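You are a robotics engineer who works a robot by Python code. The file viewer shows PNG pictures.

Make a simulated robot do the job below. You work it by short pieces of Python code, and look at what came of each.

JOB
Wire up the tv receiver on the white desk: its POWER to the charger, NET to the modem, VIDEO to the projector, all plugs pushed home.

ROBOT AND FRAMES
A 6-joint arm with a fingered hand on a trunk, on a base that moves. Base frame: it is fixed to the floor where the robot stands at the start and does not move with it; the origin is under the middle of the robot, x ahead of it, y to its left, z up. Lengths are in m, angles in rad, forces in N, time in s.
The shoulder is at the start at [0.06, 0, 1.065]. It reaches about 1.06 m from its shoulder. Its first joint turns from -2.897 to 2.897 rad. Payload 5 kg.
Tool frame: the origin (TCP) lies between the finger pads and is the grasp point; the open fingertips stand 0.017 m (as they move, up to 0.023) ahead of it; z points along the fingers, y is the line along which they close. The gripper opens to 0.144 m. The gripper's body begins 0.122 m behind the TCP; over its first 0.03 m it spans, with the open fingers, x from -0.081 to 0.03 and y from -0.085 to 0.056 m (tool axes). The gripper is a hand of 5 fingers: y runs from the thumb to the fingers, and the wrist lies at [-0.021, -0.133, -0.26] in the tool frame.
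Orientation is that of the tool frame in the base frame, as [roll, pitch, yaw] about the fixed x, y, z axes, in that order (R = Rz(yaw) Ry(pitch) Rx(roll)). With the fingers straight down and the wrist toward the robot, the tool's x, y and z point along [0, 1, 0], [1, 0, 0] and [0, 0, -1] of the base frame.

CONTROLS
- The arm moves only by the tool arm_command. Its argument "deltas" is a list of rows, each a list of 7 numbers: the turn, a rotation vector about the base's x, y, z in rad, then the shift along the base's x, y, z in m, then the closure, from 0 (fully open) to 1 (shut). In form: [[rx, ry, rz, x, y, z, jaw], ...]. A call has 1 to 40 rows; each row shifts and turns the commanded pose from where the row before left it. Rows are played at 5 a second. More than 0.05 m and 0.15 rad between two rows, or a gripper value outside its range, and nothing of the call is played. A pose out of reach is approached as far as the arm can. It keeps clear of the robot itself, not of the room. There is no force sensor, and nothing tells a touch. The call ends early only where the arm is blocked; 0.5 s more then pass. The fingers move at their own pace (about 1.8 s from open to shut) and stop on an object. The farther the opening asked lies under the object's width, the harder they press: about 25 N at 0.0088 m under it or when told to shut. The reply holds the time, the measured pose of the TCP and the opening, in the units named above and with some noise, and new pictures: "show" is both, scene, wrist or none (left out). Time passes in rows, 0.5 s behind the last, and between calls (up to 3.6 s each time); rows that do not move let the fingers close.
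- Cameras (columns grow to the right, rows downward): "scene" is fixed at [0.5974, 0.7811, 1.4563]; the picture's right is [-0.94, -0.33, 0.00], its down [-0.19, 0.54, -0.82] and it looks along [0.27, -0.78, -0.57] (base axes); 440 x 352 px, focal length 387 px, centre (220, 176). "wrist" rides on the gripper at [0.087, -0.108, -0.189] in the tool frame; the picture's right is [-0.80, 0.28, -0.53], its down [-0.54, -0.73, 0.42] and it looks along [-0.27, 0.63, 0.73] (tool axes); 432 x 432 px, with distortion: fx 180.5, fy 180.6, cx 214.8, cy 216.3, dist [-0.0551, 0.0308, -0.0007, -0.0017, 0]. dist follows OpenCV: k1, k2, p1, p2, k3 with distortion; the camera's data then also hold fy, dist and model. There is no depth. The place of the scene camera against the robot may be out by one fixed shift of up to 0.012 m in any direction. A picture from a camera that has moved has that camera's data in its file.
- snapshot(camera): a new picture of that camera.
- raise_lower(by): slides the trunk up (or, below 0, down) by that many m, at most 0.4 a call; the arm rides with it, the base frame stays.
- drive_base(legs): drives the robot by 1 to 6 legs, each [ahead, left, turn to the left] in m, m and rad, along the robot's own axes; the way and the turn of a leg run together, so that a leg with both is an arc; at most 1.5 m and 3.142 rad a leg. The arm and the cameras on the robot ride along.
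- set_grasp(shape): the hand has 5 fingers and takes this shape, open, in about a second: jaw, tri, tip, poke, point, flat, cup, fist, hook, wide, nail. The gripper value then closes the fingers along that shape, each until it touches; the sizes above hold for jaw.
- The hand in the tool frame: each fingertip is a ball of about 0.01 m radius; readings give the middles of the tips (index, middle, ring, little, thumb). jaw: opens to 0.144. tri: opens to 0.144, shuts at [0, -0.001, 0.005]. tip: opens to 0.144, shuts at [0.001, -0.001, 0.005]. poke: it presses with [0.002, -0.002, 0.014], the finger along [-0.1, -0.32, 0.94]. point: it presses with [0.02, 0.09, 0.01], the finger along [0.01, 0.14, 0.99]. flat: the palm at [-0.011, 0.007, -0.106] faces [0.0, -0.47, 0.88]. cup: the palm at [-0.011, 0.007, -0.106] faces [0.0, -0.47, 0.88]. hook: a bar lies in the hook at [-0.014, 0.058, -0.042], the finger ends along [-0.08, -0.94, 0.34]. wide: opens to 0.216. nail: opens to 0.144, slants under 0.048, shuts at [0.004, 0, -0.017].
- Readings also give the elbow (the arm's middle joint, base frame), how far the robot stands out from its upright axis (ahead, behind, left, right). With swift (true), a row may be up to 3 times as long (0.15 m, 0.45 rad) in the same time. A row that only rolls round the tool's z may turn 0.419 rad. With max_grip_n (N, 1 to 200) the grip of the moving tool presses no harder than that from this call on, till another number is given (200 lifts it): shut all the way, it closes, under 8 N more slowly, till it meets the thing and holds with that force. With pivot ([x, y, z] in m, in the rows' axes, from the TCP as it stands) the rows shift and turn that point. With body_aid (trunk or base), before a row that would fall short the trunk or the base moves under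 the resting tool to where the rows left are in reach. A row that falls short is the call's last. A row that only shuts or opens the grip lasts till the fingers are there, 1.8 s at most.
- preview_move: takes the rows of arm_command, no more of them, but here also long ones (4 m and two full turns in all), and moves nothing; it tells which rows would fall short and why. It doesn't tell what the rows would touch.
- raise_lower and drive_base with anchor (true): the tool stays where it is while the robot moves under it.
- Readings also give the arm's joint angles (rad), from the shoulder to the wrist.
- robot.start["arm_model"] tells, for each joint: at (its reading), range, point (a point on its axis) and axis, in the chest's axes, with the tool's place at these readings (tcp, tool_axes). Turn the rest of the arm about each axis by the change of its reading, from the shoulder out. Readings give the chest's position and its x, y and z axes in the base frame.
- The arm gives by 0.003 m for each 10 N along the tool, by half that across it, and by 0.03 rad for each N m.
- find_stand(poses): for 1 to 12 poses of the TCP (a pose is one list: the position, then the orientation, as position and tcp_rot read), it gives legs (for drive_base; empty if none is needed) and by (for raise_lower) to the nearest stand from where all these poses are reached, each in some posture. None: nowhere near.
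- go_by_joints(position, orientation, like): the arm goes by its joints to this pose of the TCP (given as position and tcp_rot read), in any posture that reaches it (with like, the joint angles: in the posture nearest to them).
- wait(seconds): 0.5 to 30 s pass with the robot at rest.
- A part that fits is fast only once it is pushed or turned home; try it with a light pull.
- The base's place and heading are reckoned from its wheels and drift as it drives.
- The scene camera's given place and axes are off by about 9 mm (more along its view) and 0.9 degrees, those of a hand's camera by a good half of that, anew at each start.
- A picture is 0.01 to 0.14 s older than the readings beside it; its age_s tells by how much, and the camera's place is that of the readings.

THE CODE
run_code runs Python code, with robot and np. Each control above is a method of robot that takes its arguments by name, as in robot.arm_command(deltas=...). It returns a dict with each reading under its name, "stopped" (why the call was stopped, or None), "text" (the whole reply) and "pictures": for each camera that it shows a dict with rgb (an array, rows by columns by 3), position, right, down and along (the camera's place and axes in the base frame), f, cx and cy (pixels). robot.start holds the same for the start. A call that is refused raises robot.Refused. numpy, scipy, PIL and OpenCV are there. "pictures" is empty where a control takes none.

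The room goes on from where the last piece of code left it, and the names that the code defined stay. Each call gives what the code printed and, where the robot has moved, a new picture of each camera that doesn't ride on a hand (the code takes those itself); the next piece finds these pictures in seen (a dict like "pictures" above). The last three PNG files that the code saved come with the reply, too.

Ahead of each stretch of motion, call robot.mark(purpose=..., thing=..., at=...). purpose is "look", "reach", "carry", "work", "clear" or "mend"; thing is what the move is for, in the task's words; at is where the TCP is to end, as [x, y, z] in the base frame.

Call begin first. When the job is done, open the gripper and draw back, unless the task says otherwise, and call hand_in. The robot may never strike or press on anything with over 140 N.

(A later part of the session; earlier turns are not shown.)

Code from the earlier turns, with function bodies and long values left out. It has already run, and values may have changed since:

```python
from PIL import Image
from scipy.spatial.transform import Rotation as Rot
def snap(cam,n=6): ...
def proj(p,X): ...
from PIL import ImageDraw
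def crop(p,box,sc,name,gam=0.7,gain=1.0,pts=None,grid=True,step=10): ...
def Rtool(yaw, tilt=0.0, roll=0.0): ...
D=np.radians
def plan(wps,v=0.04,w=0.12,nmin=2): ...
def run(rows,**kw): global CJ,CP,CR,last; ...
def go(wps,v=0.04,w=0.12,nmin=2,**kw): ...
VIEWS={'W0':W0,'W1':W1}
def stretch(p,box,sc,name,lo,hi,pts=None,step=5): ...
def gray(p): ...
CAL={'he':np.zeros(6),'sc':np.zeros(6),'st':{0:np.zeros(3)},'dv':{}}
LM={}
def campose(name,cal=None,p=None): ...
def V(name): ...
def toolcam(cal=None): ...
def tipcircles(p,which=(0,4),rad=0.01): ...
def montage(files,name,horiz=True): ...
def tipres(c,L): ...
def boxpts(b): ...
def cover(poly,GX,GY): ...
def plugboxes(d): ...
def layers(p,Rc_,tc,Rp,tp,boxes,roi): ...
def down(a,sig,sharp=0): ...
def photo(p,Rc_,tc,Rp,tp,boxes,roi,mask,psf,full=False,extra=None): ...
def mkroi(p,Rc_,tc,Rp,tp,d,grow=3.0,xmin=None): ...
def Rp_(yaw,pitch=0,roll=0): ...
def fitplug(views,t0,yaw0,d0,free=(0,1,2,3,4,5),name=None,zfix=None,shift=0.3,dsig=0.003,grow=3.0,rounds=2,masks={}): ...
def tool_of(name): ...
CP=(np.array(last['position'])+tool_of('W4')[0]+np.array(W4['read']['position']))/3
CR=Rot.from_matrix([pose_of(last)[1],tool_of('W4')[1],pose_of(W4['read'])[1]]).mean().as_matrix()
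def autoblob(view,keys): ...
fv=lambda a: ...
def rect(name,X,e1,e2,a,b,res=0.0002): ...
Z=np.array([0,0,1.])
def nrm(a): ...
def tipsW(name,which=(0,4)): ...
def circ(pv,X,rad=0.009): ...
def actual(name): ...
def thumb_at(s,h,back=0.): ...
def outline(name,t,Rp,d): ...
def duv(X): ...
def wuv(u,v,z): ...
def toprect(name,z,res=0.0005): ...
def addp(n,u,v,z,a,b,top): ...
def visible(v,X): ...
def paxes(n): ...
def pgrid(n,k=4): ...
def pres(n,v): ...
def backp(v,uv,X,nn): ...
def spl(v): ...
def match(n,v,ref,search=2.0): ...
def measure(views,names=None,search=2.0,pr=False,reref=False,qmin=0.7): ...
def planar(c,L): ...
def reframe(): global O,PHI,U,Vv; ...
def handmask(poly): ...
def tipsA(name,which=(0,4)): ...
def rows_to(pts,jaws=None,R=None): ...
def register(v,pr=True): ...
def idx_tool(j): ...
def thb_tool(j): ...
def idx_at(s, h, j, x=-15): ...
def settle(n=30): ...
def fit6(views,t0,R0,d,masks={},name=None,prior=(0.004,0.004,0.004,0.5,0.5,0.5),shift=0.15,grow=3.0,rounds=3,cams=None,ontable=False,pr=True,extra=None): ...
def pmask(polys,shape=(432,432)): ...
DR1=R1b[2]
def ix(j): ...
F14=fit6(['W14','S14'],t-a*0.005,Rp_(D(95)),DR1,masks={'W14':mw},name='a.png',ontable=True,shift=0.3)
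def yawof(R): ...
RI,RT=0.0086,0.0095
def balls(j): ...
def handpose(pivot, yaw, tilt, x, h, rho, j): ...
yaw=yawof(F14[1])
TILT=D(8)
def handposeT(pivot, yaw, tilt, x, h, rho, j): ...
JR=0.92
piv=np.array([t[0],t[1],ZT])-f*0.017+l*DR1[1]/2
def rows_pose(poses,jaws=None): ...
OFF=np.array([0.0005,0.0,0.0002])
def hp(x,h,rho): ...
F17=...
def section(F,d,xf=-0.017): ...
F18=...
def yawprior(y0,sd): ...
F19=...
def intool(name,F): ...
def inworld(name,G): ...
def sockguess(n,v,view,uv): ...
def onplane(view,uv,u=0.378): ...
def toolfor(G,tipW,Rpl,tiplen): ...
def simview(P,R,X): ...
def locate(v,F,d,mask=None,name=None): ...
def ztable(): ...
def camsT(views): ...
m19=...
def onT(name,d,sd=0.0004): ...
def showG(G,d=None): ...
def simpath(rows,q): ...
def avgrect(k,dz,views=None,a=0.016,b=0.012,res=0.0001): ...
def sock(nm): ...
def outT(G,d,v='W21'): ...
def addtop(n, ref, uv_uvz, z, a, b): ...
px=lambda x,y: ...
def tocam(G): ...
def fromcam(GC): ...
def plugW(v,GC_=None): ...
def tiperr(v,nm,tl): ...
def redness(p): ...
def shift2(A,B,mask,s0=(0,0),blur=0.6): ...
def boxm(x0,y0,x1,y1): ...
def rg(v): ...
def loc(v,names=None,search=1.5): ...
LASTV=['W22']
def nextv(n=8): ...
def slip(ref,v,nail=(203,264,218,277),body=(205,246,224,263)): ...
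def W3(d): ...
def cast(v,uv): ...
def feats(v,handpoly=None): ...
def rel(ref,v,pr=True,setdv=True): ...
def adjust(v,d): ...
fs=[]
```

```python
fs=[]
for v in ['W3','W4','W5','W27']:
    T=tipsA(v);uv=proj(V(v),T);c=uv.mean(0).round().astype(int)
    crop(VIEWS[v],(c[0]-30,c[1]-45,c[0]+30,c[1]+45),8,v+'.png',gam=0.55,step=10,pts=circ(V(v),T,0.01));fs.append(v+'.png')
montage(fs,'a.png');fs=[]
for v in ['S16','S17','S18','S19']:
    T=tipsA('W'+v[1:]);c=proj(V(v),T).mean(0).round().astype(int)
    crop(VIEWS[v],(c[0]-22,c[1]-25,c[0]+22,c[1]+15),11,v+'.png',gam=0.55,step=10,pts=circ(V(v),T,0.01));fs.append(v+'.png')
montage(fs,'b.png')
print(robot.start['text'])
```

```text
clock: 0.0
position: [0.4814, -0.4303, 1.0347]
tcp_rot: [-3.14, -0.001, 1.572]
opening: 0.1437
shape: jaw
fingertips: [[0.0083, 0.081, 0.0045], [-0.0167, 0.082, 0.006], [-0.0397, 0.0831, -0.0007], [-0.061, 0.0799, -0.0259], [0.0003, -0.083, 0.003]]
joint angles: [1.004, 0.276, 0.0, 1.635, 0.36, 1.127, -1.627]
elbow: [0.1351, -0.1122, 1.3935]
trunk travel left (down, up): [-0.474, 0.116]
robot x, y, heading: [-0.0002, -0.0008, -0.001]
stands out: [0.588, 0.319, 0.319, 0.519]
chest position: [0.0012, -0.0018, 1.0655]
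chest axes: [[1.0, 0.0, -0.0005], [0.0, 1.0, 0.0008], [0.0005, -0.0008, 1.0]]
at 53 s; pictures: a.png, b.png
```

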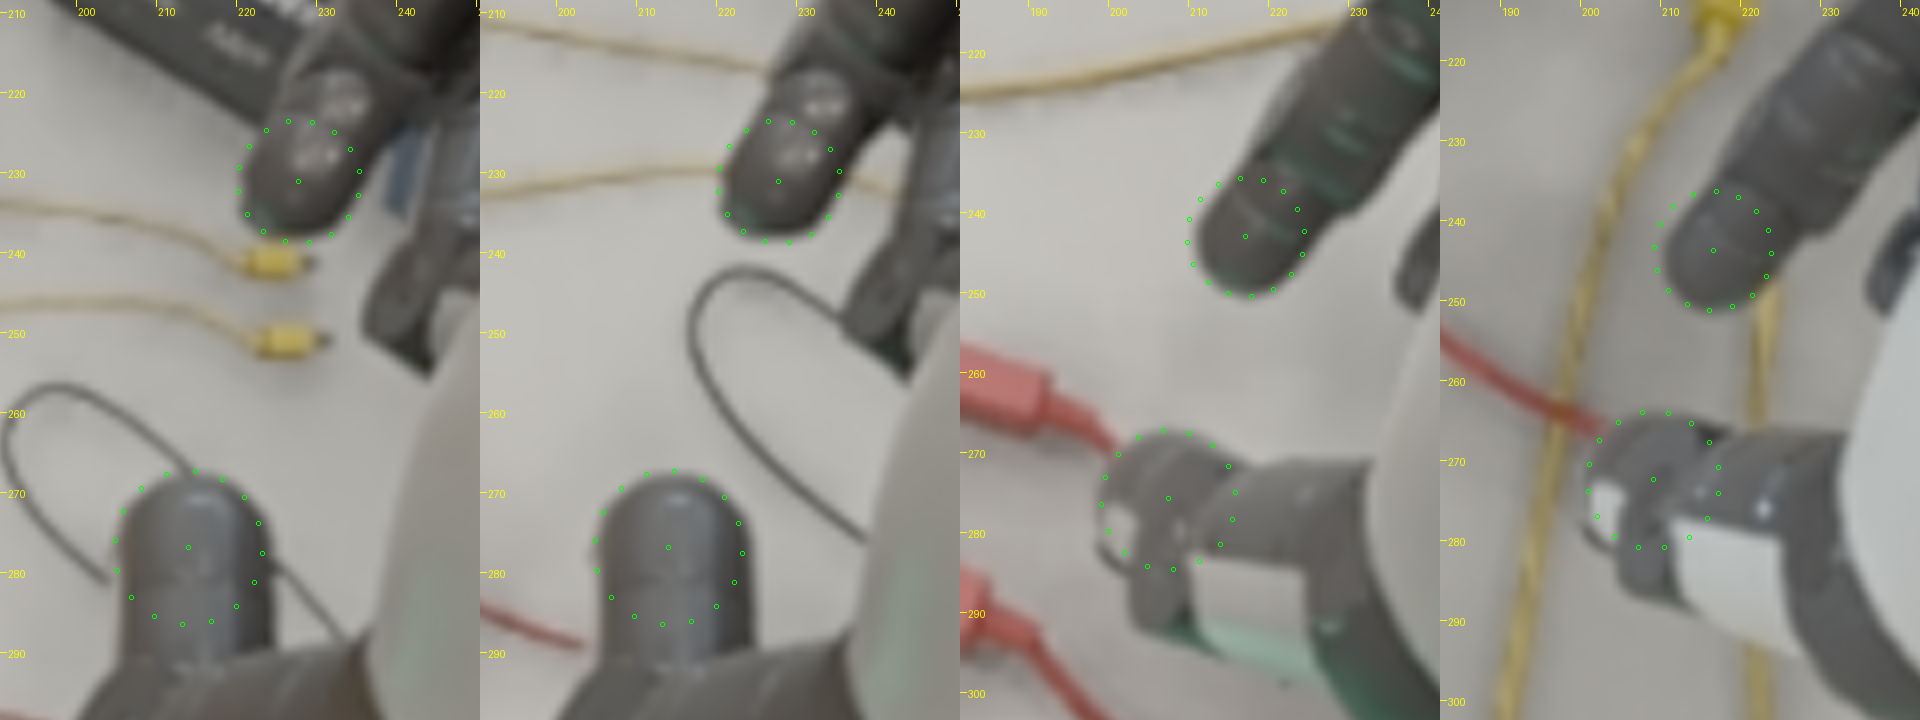

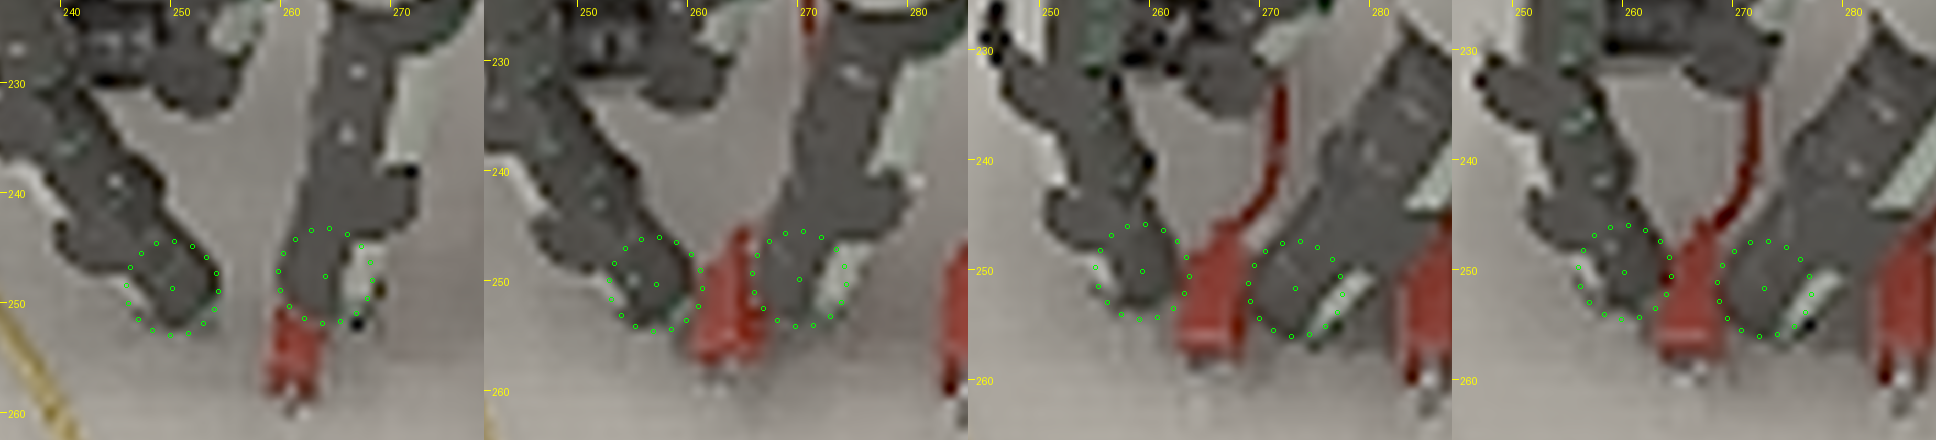

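```python
def profile(v,c,ax,half=0.008,span=0.014):
    R,t=campose(v);los=(c-t)/np.linalg.norm(c-t);n=np.cross(los,ax);n/=np.linalg.norm(n);n*=np.sign(n[2]) if abs(n[2])>1e-3 else 1
    im=rect(v,c,ax,n,half,span,0.0001);lp=los-ax*(los@ax);el=np.degrees(np.arcsin(-lp[2]/np.linalg.norm(lp)))
    return im.mean(1),el,im
def plotc(curves,name,H=300):
    im=Image.new('RGB',(len(curves)*300*1,H*2),(255,255,255));d=ImageDraw.Draw(im)
    for i,(lab,pr,img) in enumerate(curves):
        for ch,col in enumerate([(255,0,0),(0,160,0),(0,0,255)]): d.line([(i*300+10+j,H-1.5*y) for j,y in enumerate(pr[:,ch])],fill=col)
        for x in range(0,281,20): d.line([i*300+10+x,H-6,i*300+10+x,H],fill=(0,0,0))
        d.text((i*300+10,2),lab,fill=(0,0,0));im.paste(Image.fromarray((np.clip(img/200,0,1)**0.7*255).astype(np.uint8)).transpose(Image.TRANSPOSE),(i*300+10,H+10))
    im.save(name)
c1=wuv(0.3702,0.381,0.7675)-fv(D(17.5))*0.0137;cur=[]
for v,c,y in [('W27',c1,17.5),('S27',c1,17.5),('W9',np.array([0.6623,0.1509,0.767])-fv(D(101))*0.0137,101)]:
    pr,el,img=profile(v,c,fv(D(y)));cur.append(('%s el %.0f'%(v,el),pr,img))
for v in ['W5','W4']:
    c=LM['red1'];pr,el,img=profile(v,c,fv(D(101)));cur.append(('red1 standing %s el %.0f'%(v,el),pr,img))
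plotc(cur,'a.png')
```

```text
at 53 s; pictures: a.png
```

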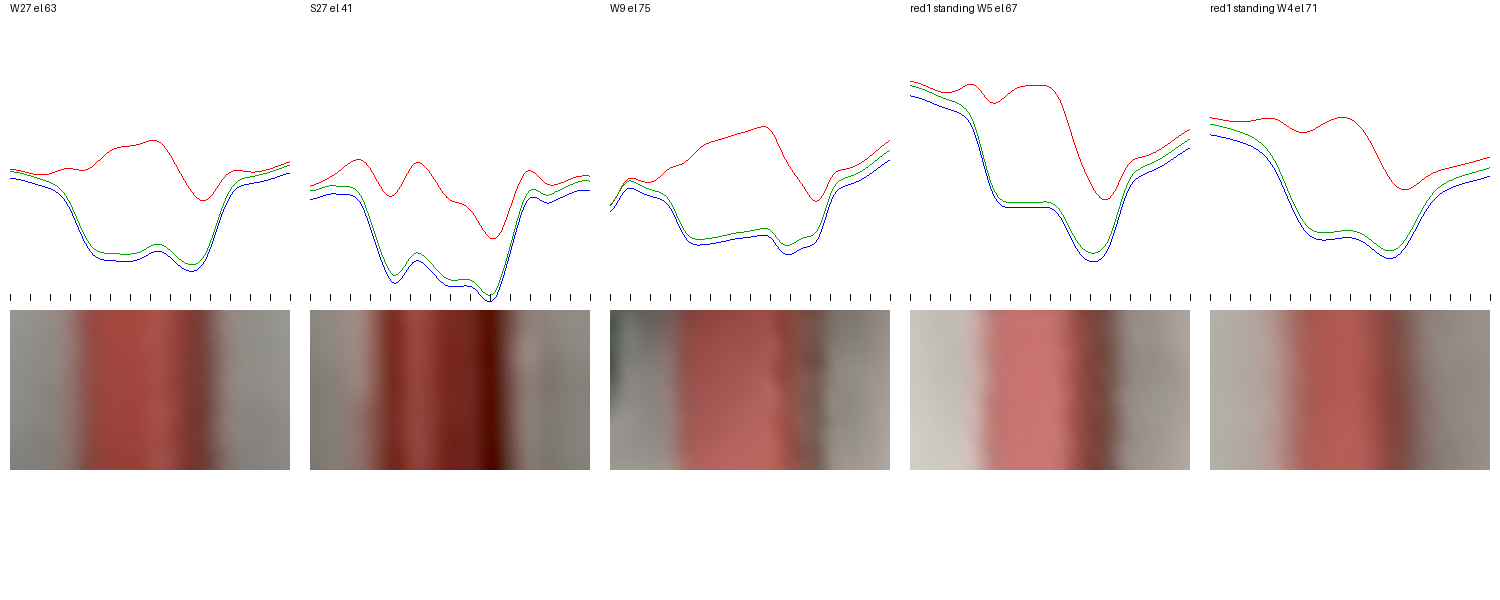

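```python
DR1=np.array(DR1,float);DR1[3]=0.0066
ZT=0.7613
for vs in (['W27'],['S27']):
  for r0 in (0,-90):
    X=wuv(0.3702,0.381,ZT+(0.006 if r0==0 else 0.00485))
    t,R,c=fit6(vs,X,Rp_(D(17.5),0,D(r0)),DR1,prior=(0.004,0.004,0.004,0.002,0.01 if r0==0 else 0.2,0.2 if r0==0 else 0.01),ontable=True,shift=0.02,name='%s_%d.png'%(vs[0],r0));print('   ',vs,r0,duv(t).round(4))
montage(['W27_0.png','W27_-90.png'],'a.png');montage(['S27_0.png','S27_-90.png'],'b.png')
stretch(VIEWS['W27'],(136,210,166,240),28,'c.png',40,130)
```

```text
front [1.0202 0.1059 0.7673] roll -0.0 pitch-up 0.0 yaw 17.8 shifts [[0.0, -0.0]] cost 105.2 sd mm [0.21 0.16 0.22] deg [0.1 0.6 0.7]
    ['W27'] 0 [0.3706 0.381  0.7673]
front [1.0207 0.105  0.7661] roll -90.0 pitch-up 0.0 yaw 17.4 shifts [[-0.0, 0.0]] cost 111.3 sd mm [0.19 0.22 0.15] deg [0.1 0.6 0.6]
    ['W27'] -90 [0.3709 0.38   0.7661]
front [1.0209 0.1049 0.7673] roll -0.0 pitch-up 0.1 yaw 17.8 shifts [[-0.0, -0.0]] cost 38.1 sd mm [0.35 0.35 0.2 ] deg [0.1 0.6 1.6]
    ['S27'] 0 [0.371  0.3799 0.7673]
front [1.0212 0.1035 0.7662] roll -90.0 pitch-up 0.1 yaw 17.8 shifts [[0.0, -0.0]] cost 35.4 sd mm [0.38 0.2  0.36] deg [0.1 1.6 0.6]
    ['S27'] -90 [0.371  0.3785 0.7662]
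at 53 s; pictures: a.png, b.png, c.png
```

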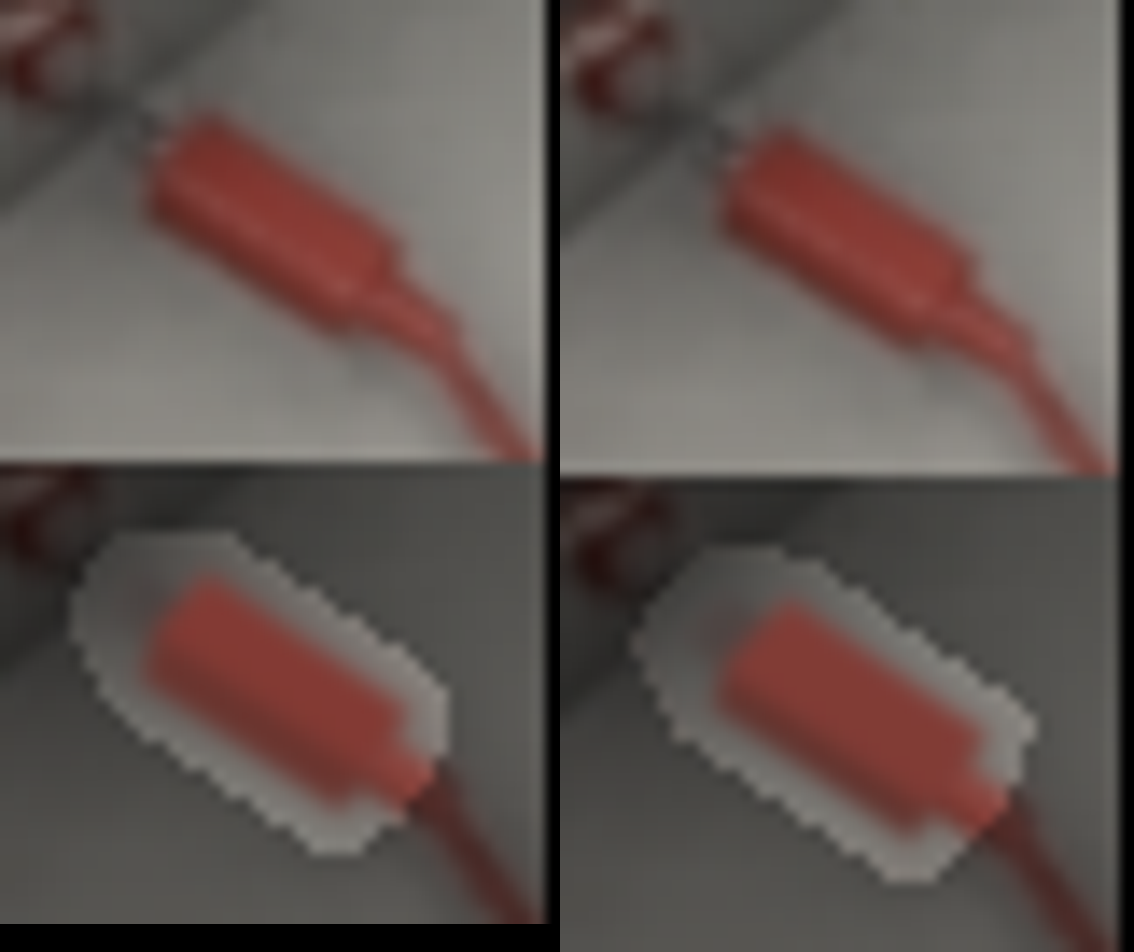

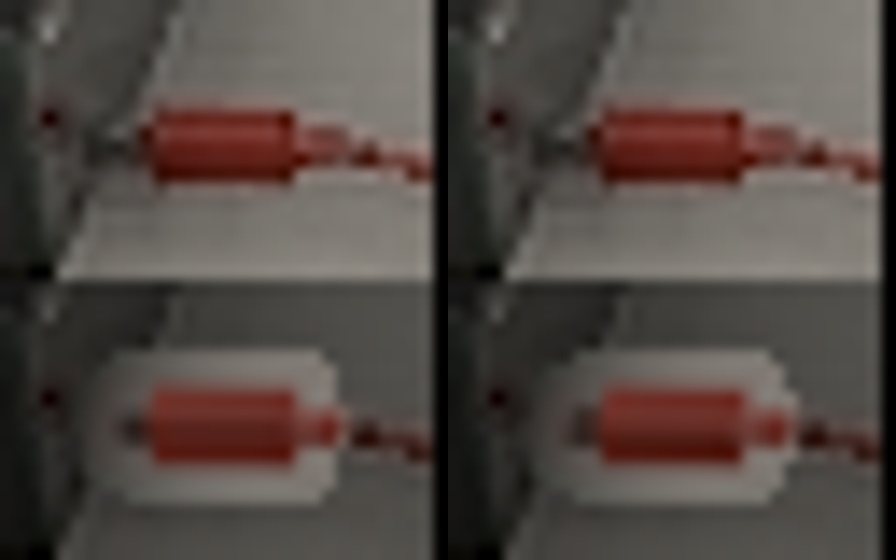

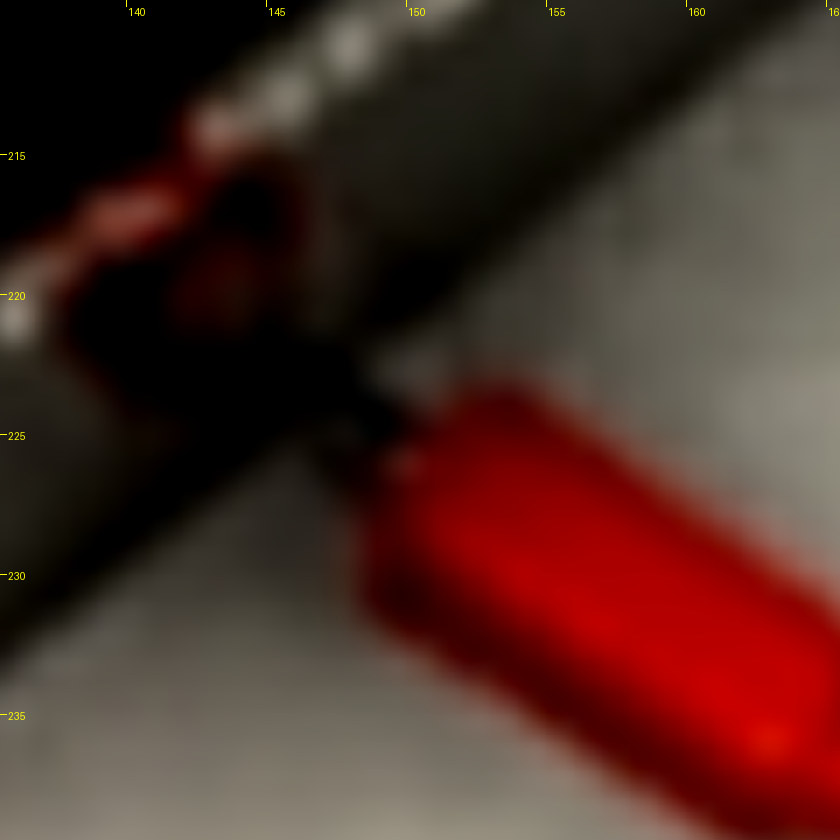

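```python
print('piv',piv,'yaw',np.degrees(yaw),'TILT',np.degrees(TILT),'JR',JR,'OFF',OFF,'RI,RT',RI,RT)
fs=[]
for v in ['W15','W16','W17','W18','W19']:
    crop(VIEWS[v],(188,232,232,290),8.5,v+'.png',gam=0.6,step=10,pts=circ(V(v),tipsA(v),0.01));fs.append(v+'.png')
montage(fs,'a.png')
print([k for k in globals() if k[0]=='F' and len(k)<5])
for v in ['W15','W16','W17','W18','W19']:
    P,R=actual(v);print(v,'TCP',P.round(4),'read',VIEWS[v]['read']['position'],'tips rel old piv',((tipsA(v)-piv)@np.c_[fv(yaw),fv(yaw+np.pi/2),Z]*1000).round(1).tolist())
```

```text
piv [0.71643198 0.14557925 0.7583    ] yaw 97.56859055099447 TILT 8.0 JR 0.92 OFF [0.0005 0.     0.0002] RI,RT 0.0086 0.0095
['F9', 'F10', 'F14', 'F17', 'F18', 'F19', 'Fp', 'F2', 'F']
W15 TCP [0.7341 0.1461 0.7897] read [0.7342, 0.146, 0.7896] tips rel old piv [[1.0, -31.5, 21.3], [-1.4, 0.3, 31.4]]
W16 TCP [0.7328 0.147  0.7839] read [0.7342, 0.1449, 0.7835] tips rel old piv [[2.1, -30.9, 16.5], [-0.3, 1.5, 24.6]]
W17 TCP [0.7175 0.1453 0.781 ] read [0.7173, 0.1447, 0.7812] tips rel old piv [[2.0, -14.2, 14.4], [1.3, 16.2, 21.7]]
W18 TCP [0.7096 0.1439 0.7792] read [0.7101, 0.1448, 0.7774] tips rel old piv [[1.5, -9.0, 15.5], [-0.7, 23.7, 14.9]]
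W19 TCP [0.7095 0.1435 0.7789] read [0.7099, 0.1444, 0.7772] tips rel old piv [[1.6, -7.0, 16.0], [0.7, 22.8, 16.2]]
at 53 s; pictures: a.png
```

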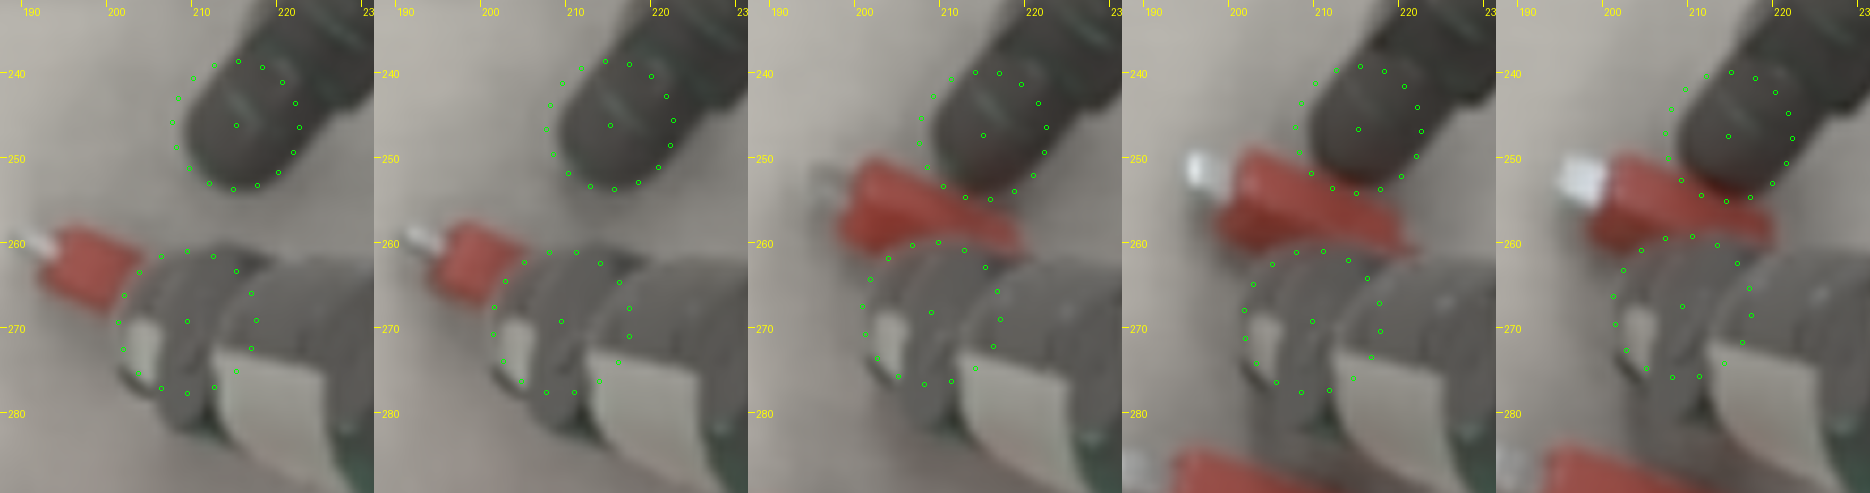

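```python
ZT=0.7613
def tipsT(j):
    g=(1-j)*0.144
    return np.array([0.001,g/2+0.0098,0.0058]),np.array([0.0002,-g/2-0.0111,0.0042])
yaw=D(17.5);TILT=D(10)
Fr=wuv(0.3707,0.3805,ZT);cen=Fr-fv(yaw)*0.017
Rn=Rtool(yaw,TILT,D(15));Pn=cen-fv(yaw)*0.04+Z*0.042-Rn@tipsT(0.92)[1]
print(duv(Pn),simview(Pn,Rn,Fr+Z*0.006))
robot.mark(purpose='mend',thing='POWER plug of the red lead',at=Pn.tolist())
rows=plan([(Pn,Rn,0.92)],v=0.02,w=0.07)
for r_ in rows: r_[6]=0.92
run(rows)
v=nextv();VIEWS['S'+v[1:]]=snap('scene',8);register(v)
uv=proj(V(v),cen+Z*0.006)[0].round().astype(int)
crop(VIEWS[v],(uv[0]-30,uv[1]-30,uv[0]+30,uv[1]+30),16,'a.png',gam=0.55,step=5)
c1=wuv(0.3702,0.381,0.7675)-fv(D(17.5))*0.0137
pr,el,img=profile(v,c1,fv(yaw));plotc([('%s el %.0f'%(v,el),pr,img)],'b.png')
g=pr[:,1];lo=g[100:180].mean();a=np.nonzero(g<(lo+g[30:55].mean())/2)[0].min();b=np.nonzero(g<(lo+g[225:245].mean())/2)[0].max();e=D(el)
print('width',(b-a)/10,'standing',9.7*np.sin(e)+12*np.cos(e),'flat',12*np.sin(e)+9.7*np.cos(e))
```

```text
[0.31527285 0.35632965 0.80289802] (array([166., 253.]), array([0.76, 0.02]), -36.0, array([0.364, 0.414, 1.024]))
t 55.1 stop None pos [0.9705 0.072  0.8017] err mm [ 0.1  0.5 -1.2] rot err [-0.0029  0.0029 -0.0012] open 0.01
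  idx [0.0009, 0.0147, 0.0067] thumb [0.0003, -0.0167, 0.0045] q [0.138, 0.583, 0.0, 1.319, -0.724, 1.204, 1.218] chest [0.2023, 0.0795, 0.904]
W28 n 5 rms 0.013 dv [ 0.4  0.6 -0.1 -0.6  0.5 -0.1] TCP [0.9693 0.072  0.8017] vs cmd [-1.2  0.5 -1.2] [0.0012 0.002  0.0006]
width 13.6 standing 11.215531572941952 flat 13.187806445959405
at 55 s; pictures: scene, a.png, b.png
```

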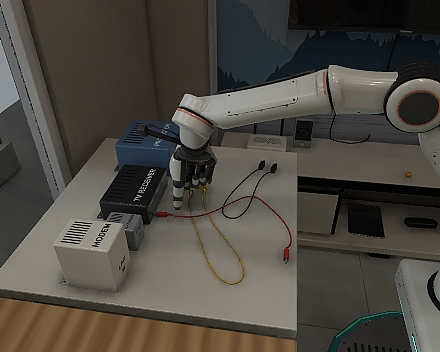

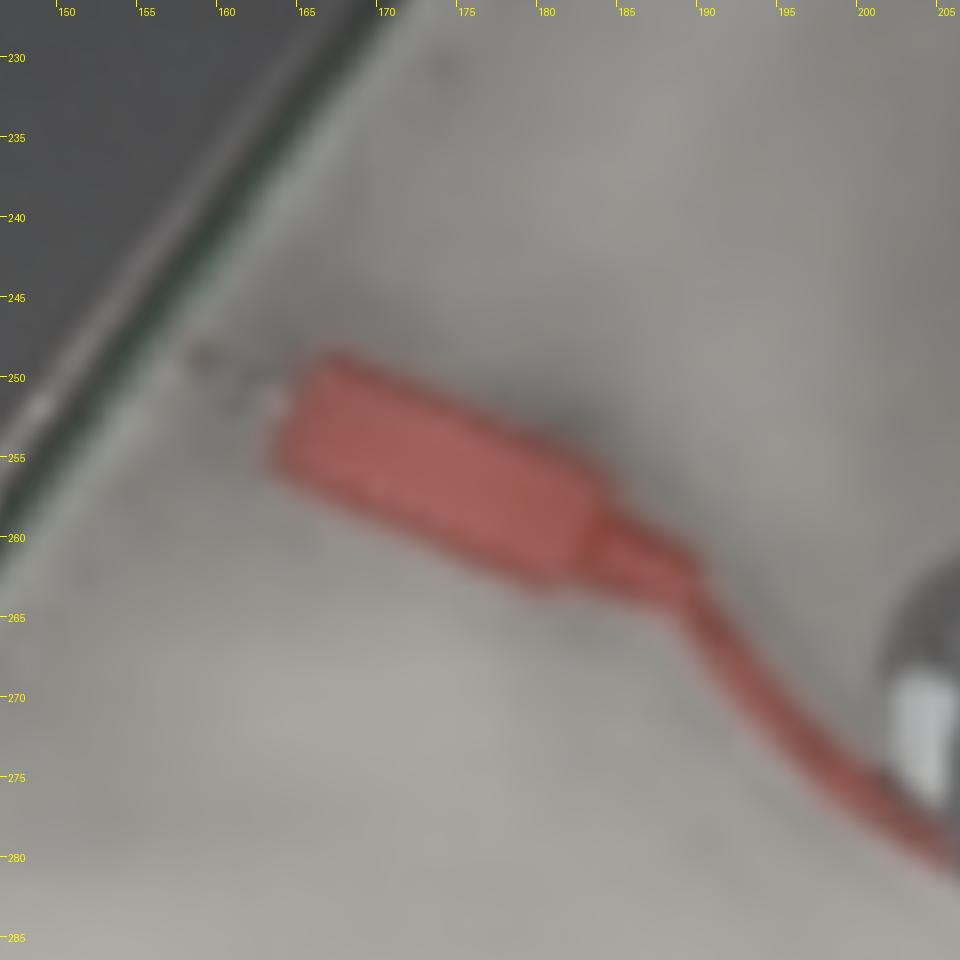

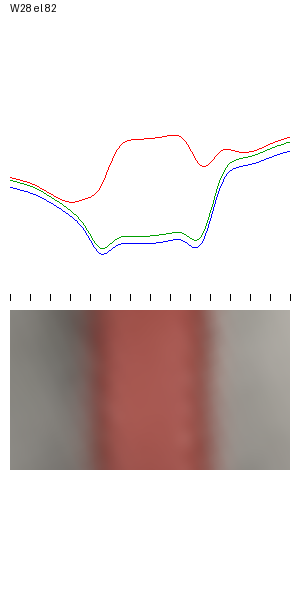

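```python
y_old=D(97.57);lo_=fv(y_old+np.pi/2)
def sect(F,d,org,lat,xf=-0.017):
    c=np.array([[xf,y,z] for y,z in ((-d[1]/2,-d[2]/2),(d[1]/2,-d[2]/2),(d[1]/2,d[2]/2),(-d[1]/2,d[2]/2))])@F[1].T+F[0]
    return ((c-org)@np.c_[lat,Z]*1000).round(1)
org=np.array([piv[0],piv[1],ZT])
m15=pmask([[(200,275),(201,266),(205,261),(215,259),(240,259),(240,300),(200,300)],[(207,235),(240,235),(240,255),(210,255)]])
for v,F0,mk_ in [('W15',F14,m15),('W16',F14,m15),('W17',F17,m19),('W18',F18,m19),('W19',F19,m19)]:
    t0_=F0[0].copy();R0_=F0[1] if np.ndim(F0[1])==2 else Rp_(F0[1]);t0_[2]+=0.003
    t,R,c=fit6([v],t0_,R0_,DR1,masks={v:mk_},ontable=True,shift=0.02,prior=(0.004,0.004,0.004,0.01 if v in('W15','W16') else 0.3,0.05,0.05))
    print('  ',v,sect((t,R),DR1,org,lo_).tolist(),'tips',((tipsA(v)-org)@np.c_[lo_,Z]*1000).round(1).tolist())
t,R,c=fit6(['W28','W27'],wuv(0.3706,0.381,ZT+0.006),Rp_(D(17.5)),DR1,shift=0.02,prior=(0.004,0.004,0.004,0.01,0.01,0.2),name='a.png');print(duv(t))
t,R,c=fit6(['W28','W27','S27'],wuv(0.3706,0.381,ZT+0.006),Rp_(D(17.5)),DR1,shift=0.05,prior=(0.004,0.004,0.004,0.3,0.05,0.2));print(duv(t))
t,R,c=fit6(['W28'],wuv(0.3706,0.381,ZT+0.006),Rp_(D(17.5)),DR1,shift=0.02,prior=(0.004,0.004,0.004,0.01,0.01,0.2),ontable=True);print(duv(t));F28=(t,R)
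```

```text
front [0.7171 0.1624 0.7674] roll -1.8 pitch-up -1.6 yaw 99.8 shifts [[-0.0, 0.0]] cost 39.8 sd mm [0.19 0.24 0.45] deg [0.5 1.7 1. ]
   W15 [[-8.5, 0.8], [1.1, 0.5], [1.5, 12.5], [-8.2, 12.8]] tips [[-31.6, 18.3], [0.2, 28.4]]
front [0.717  0.1631 0.7674] roll -2.0 pitch-up -4.4 yaw 97.4 shifts [[-0.0, -0.0]] cost 46.5 sd mm [0.18 0.27 0.47] deg [0.5 1.8 1. ]
   W16 [[-7.8, 1.6], [1.8, 1.3], [2.2, 13.2], [-7.4, 13.6]] tips [[-30.9, 13.5], [1.5, 21.6]]
front [0.7113 0.1616 0.7689] roll -33.5 pitch-up -4.6 yaw 96.3 shifts [[-0.0, 0.0]] cost 67.3 sd mm [0.29 0.23 0.45] deg [2.3 1.8 1.1]
   W17 [[-4.0, 6.7], [4.1, 1.4], [10.7, 11.3], [2.6, 16.6]] tips [[-14.2, 11.4], [16.1, 18.7]]
front [0.7057 0.1608 0.7697] roll -67.1 pitch-up 3.7 yaw 97.3 shifts [[-0.0, 0.0]] cost 146.9 sd mm [0.21 0.23 0.4 ] deg [1.4 1.  1. ]
   W18 [[1.3, 9.5], [5.0, 0.6], [16.1, 5.2], [12.4, 14.1]] tips [[-9.0, 12.4], [23.7, 11.9]]
front [0.7057 0.1609 0.7687] roll -59.7 pitch-up 0.6 yaw 87.5 shifts [[0.0, 0.0]] cost 125.0 sd mm [0.19 0.31 0.41] deg [1.1 1.1 1.1]
   W19 [[4.1, 8.4], [8.8, 0.1], [19.1, 6.1], [14.3, 14.4]] tips [[-7.0, 12.9], [22.8, 13.2]]
front [1.0202 0.1064 0.7682] roll -1.5 pitch-up 0.1 yaw 18.3 shifts [[-0.0, 0.0], [0.01, -0.0]] cost 252.8 sd mm [0.15 0.17 0.4 ] deg [0.5 0.5 0.5]
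[0.37042337 0.38167573 0.76820164]
front [1.0201 0.1066 0.769 ] roll -6.1 pitch-up 1.7 yaw 18.8 shifts [[-0.03, 0.01], [0.02, -0.0], [-0.01, -0.03]] cost 258.8 sd mm [0.16 0.15 0.32] deg [0.5 0.8 0.5]
[0.37036396 0.38194049 0.76901314]
front [1.0203 0.1067 0.7673] roll -0.6 pitch-up 0.0 yaw 19.1 shifts [[0.0, 0.0]] cost 154.2 sd mm [0.2  0.14 0.23] deg [0.5 0.6 0.6]
[0.37059384 0.38196076 0.76732608]
at 55 s; pictures: a.png
```

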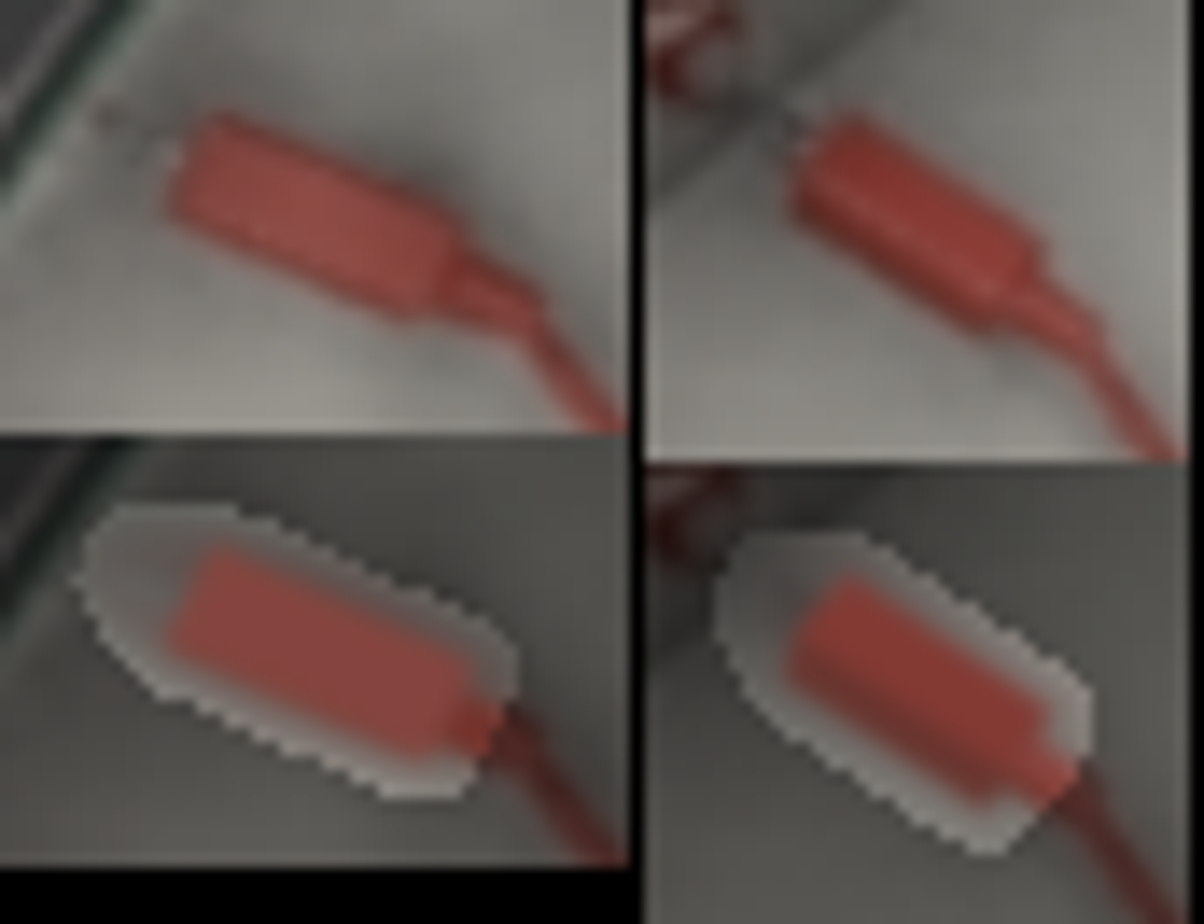

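```python
for a in ['W16','W17','W18']:
    print(a,'nail',shift2(gray(VIEWS[a]),gray(VIEWS['W28']),boxm(203,268,218,281)),'index',shift2(gray(VIEWS[a]),gray(VIEWS['W28']),boxm(206,232,226,250)))
TI=np.array([0.001,0.0152,0.0062]);TT=np.array([0.0002,-0.0168,0.0046])
def hpose(x,h,hi,xf=0.0):
    # thumb centre x mm beyond the pivot edge and h over the desk, index centre hi over the desk
    from scipy.optimize import brentq
    rho=brentq(lambda r:(Rtool(yaw,TILT,r)@(TT-TI))[2]-(h-hi)/1000,-1,1);R=Rtool(yaw,TILT,rho)
    return piv+fv(yaw+np.pi/2)*x/1000+Z*h/1000+fv(yaw)*xf-R@TT,R,rho
def rollpath(W,H,s0,hi=12.5,r=9.8,press=1.5,step=2):
    out=[];rho0=hpose(-s0,H+r,hi)[2];dpsi=0;edge=None
    for th in np.radians(np.arange(0,90.1,step)):
        for it in range(4):
            if edge is None or th<=edge[0]:
                s=s0+r*(th-dpsi);a=th
            if edge is not None: s=W;a=edge[0]+dpsi-edge[1]
            s=min(s,W);c=np.array([-s*np.cos(th)+H*np.sin(th),s*np.sin(th)+H*np.cos(th)]);b=c+r*np.array([np.sin(a),np.cos(a)])
            dpsi=rho0-hpose(b[0],b[1],hi)[2]
        if edge is None and s>=W: edge=(th,dpsi)
        cm=b-press*c/np.linalg.norm(c)
        ix=b[0]-np.sqrt(np.linalg.norm(TT-TI)**2*1e6-(b[1]-hi)**2);p=np.array([ix,hi]);q=np.array([p[0]*np.cos(th)-p[1]*np.sin(th),p[0]*np.sin(th)+p[1]*np.cos(th)])
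        gap=np.linalg.norm(q-np.clip(q,[-W,0],[0,H]))-9
        out.append((np.degrees(th),s,b[0],b[1],cm[0],cm[1],np.degrees(rho0-dpsi),gap))
    return np.array(out)
yaw=D(18.7);TILT=D(8);F28=(wuv(0.3705,0.3818,ZT+0.006),Rp_(yaw))
piv=F28[0]-fv(yaw)*0.0165+fv(yaw+np.pi/2)*0.00485;piv[2]=ZT
RP=rollpath(9.7,12,0.5);np.set_printoptions(suppress=True,linewidth=150);print(RP[::3].round(1))
Pa,Ra=actual('W28');OFF=Pa-CP;print(OFF)
P1,R1,_=hpose(-0.5,25.5,16.2)
robot.mark(purpose='reach',thing='POWER plug of the red lead',at=P1.tolist())
go([(P1-fv(yaw)*0.012+Z*0.006-OFF,R1,0.92),(P1-OFF,R1,0.92,0.008)],v=0.018)
v=nextv();VIEWS['S'+v[1:]]=snap('scene',8);rel('W28',v)
def tips2(v): P,R=actual(v);return ((np.array([P+R@TI,P+R@TT])-piv)@np.c_[fv(yaw),fv(yaw+np.pi/2),Z]*1000).round(1).tolist()
print(tips2(v))
crop(VIEWS[v],(175,228,235,288),14,'a.png',gam=0.55,step=5,pts=outline(v,*F28,DR1))
crop(VIEWS['S'+v[1:]],(120,160,200,240),10,'b.png',gam=0.6,step=10)
```

```text
W16 nail (array([-0.25, -0.27]), np.float64(0.915)) index (array([ 0.06, -0.41]), np.float64(0.955))
W17 nail (array([0.06, 0.  ]), np.float64(0.903)) index (array([ 0.27, -0.73]), np.float64(0.946))
W18 nail (array([-0.01,  0.16]), np.float64(0.891)) index (array([ 0.31, -0.69]), np.float64(0.923))
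[[ 0.   0.5 -0.5 21.8 -0.4 20.3 14.2 12.5]
 [ 6.   1.5  0.7 21.8  0.8 20.3 14.3 12.4]
 [12.   2.6  2.  21.9  2.  20.4 14.4 11.9]
 [18.   3.6  3.3 21.8  3.3 20.3 14.3 11.2]
 [24.   4.6  4.7 21.8  4.6 20.3 14.2 10.1]
 [30.   5.6  6.1 21.7  5.9 20.2 14.   9. ]
 [36.   6.6  7.5 21.5  7.3 20.  13.7  7.8]
 [42.   7.5  9.  21.2  8.8 19.7 13.2  6.8]
 [48.   8.4 10.6 20.8 10.2 19.4 12.4  5.9]
 [54.   9.3 12.2 20.3 11.8 18.9 11.5  5. ]
 [60.   9.7 13.9 19.5 13.4 18.1 10.   4.2]
 [66.   9.7 15.5 18.6 14.8 17.3  8.4  3.5]
 [72.   9.7 17.1 17.5 16.3 16.3  6.4  3. ]
 [78.   9.7 18.6 16.2 17.6 15.   4.   2.6]
 [84.   9.7 20.  14.7 18.9 13.6  1.3  2.4]
 [90.   9.7 21.2 13.  20.1 12.1 -1.7  2.2]]
[-0.0011677   0.00051569 -0.00117552]
t 56.3 stop None pos [1.0096 0.0878 0.7878] err mm [ 0.5 -0.3 -0.4] rot err [-0.0025  0.0038  0.    ] open 0.01
  idx [0.0009, 0.0147, 0.0067] thumb [0.0003, -0.0167, 0.0045] q [0.108, 0.745, 0.0, 1.086, -0.768, 1.323, 1.138] chest [0.2025, 0.0795, 0.904]
W28 -> W29 n 68 near 67 chi 0.58 dTCP [ 41.29   9.05 -13.5 ] drot [-18.4  34.4  30.5] sd [0.08 0.05 0.03]
[[1.1, -31.3, 17.3], [0.1, -0.7, 26.7]]
at 56 s; pictures: scene, a.png, b.png
```

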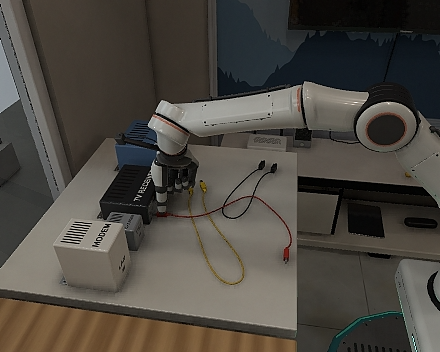

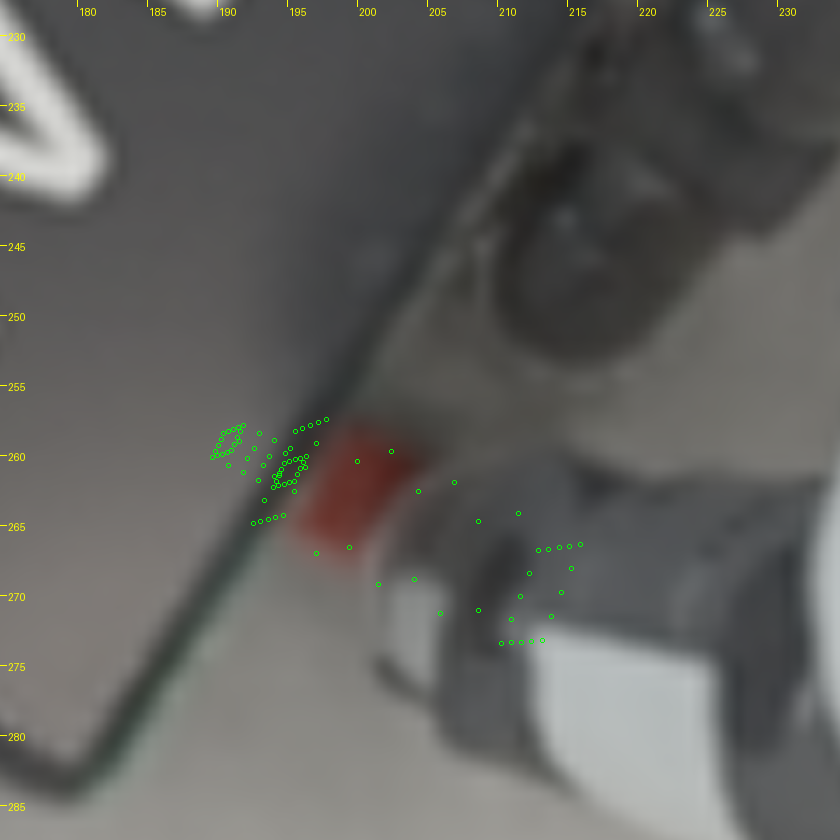

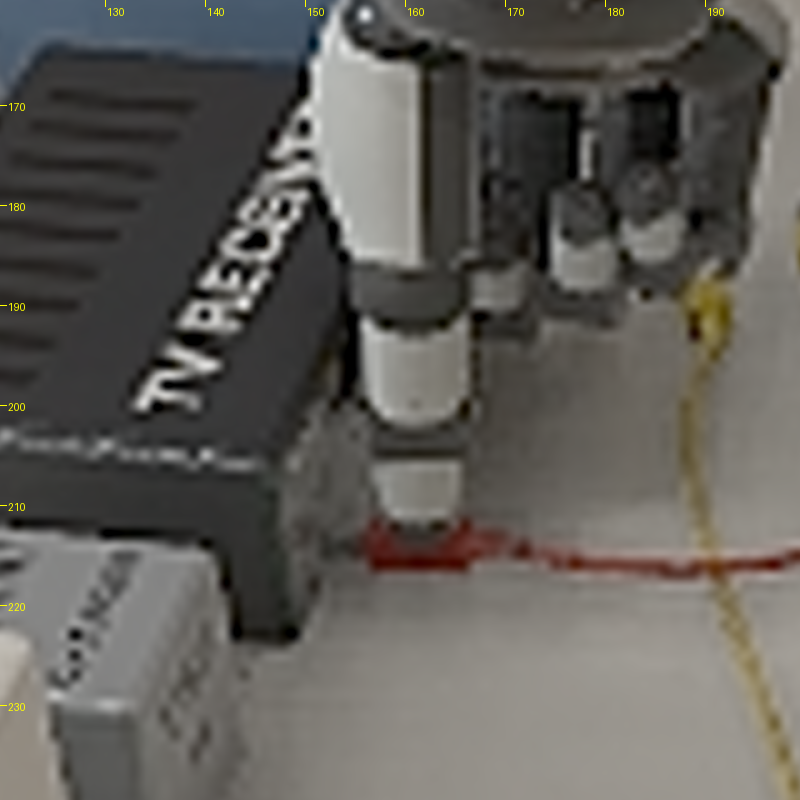

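```python
dv_rel=CAL['dv']['W29'].copy();LASTV[0]='W29';loc('W29');print(tips2('W29'));CAL['dv']['W29']=(dv_rel+CAL['dv']['W29'])/2;print(tips2('W29'))
TI=np.array([0.001,0.0157,0.0062]);TILT=D(11)
Pa,Ra=actual('W29');OFF=Pa-CP;ROFF=Ra@CR.T;print(OFF,Rot.from_matrix(ROFF).as_rotvec())
RP=rollpath(9.7,12,-0.3,hi=12.6,press=1.6)
def cpose(x,h,hi):
    P,R,_=hpose(x,h,hi);return P-OFF,ROFF.T@R
def rp(th,hi=12.6):
    a=[np.interp(th,RP[:,0],RP[:,k]) for k in (4,5,3)];return cpose(a[0],a[1],hi)
poses=[cpose(0.0,23.5,14.6),cpose(0.3,21.3,13.2)]+[rp(t) for t in (0,8,18,28,38,46)]
robot.mark(purpose='work',thing='POWER plug of the red lead',at=poses[-1][0].tolist())
run(rows_pose(poses))
v=nextv();VIEWS['S'+v[1:]]=snap('scene',8);rel('W29',v);print(tips2(v),'model',RP[23].round(1))
crop(VIEWS[v],(175,228,235,288),14,'a.png',gam=0.5,step=5)
crop(VIEWS['S'+v[1:]],(140,190,180,230),20,'b.png',gam=0.6,step=10)
montage(['a.png','b.png'],'a.png')
```

```text
W29 n 6 rms 0.087 TCP-cmd (u,v,z) [-0.95  0.53  0.12] rot [0.6 5.9 0.8]
[[1.0, -31.3, 17.5], [0.1, -0.7, 26.8]]
[[1.1, -31.3, 17.4], [0.1, -0.7, 26.7]]
[-0.00099635  0.0003667   0.00005335] [-0.0003636   0.00517107  0.00103808]
t 58.4 stop None pos [1.0058 0.1004 0.7821] err mm [0.6 1.9 0.2] rot err [ 0.0002 -0.0031  0.0033] open 0.0113
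  idx [0.0009, 0.0147, 0.0067] thumb [-0.0002, -0.0184, 0.0048] q [0.056, 0.67, 0.0, 1.255, -0.871, 1.173, 1.372] chest [0.2023, 0.0796, 0.904]
W29 -> W30 n 96 near 76 chi 0.76 dTCP [-1.64 10.99 -5.5 ] drot [-92.8 -78.8  -9.6] sd [0.05 0.03 0.03]
[[1.5, -21.6, 13.4], [0.3, 10.3, 19.5]] model [46.   7.1 10.8 20.2 10.3 18.7 11.1  6.2]
at 58 s; pictures: scene, a.png
```

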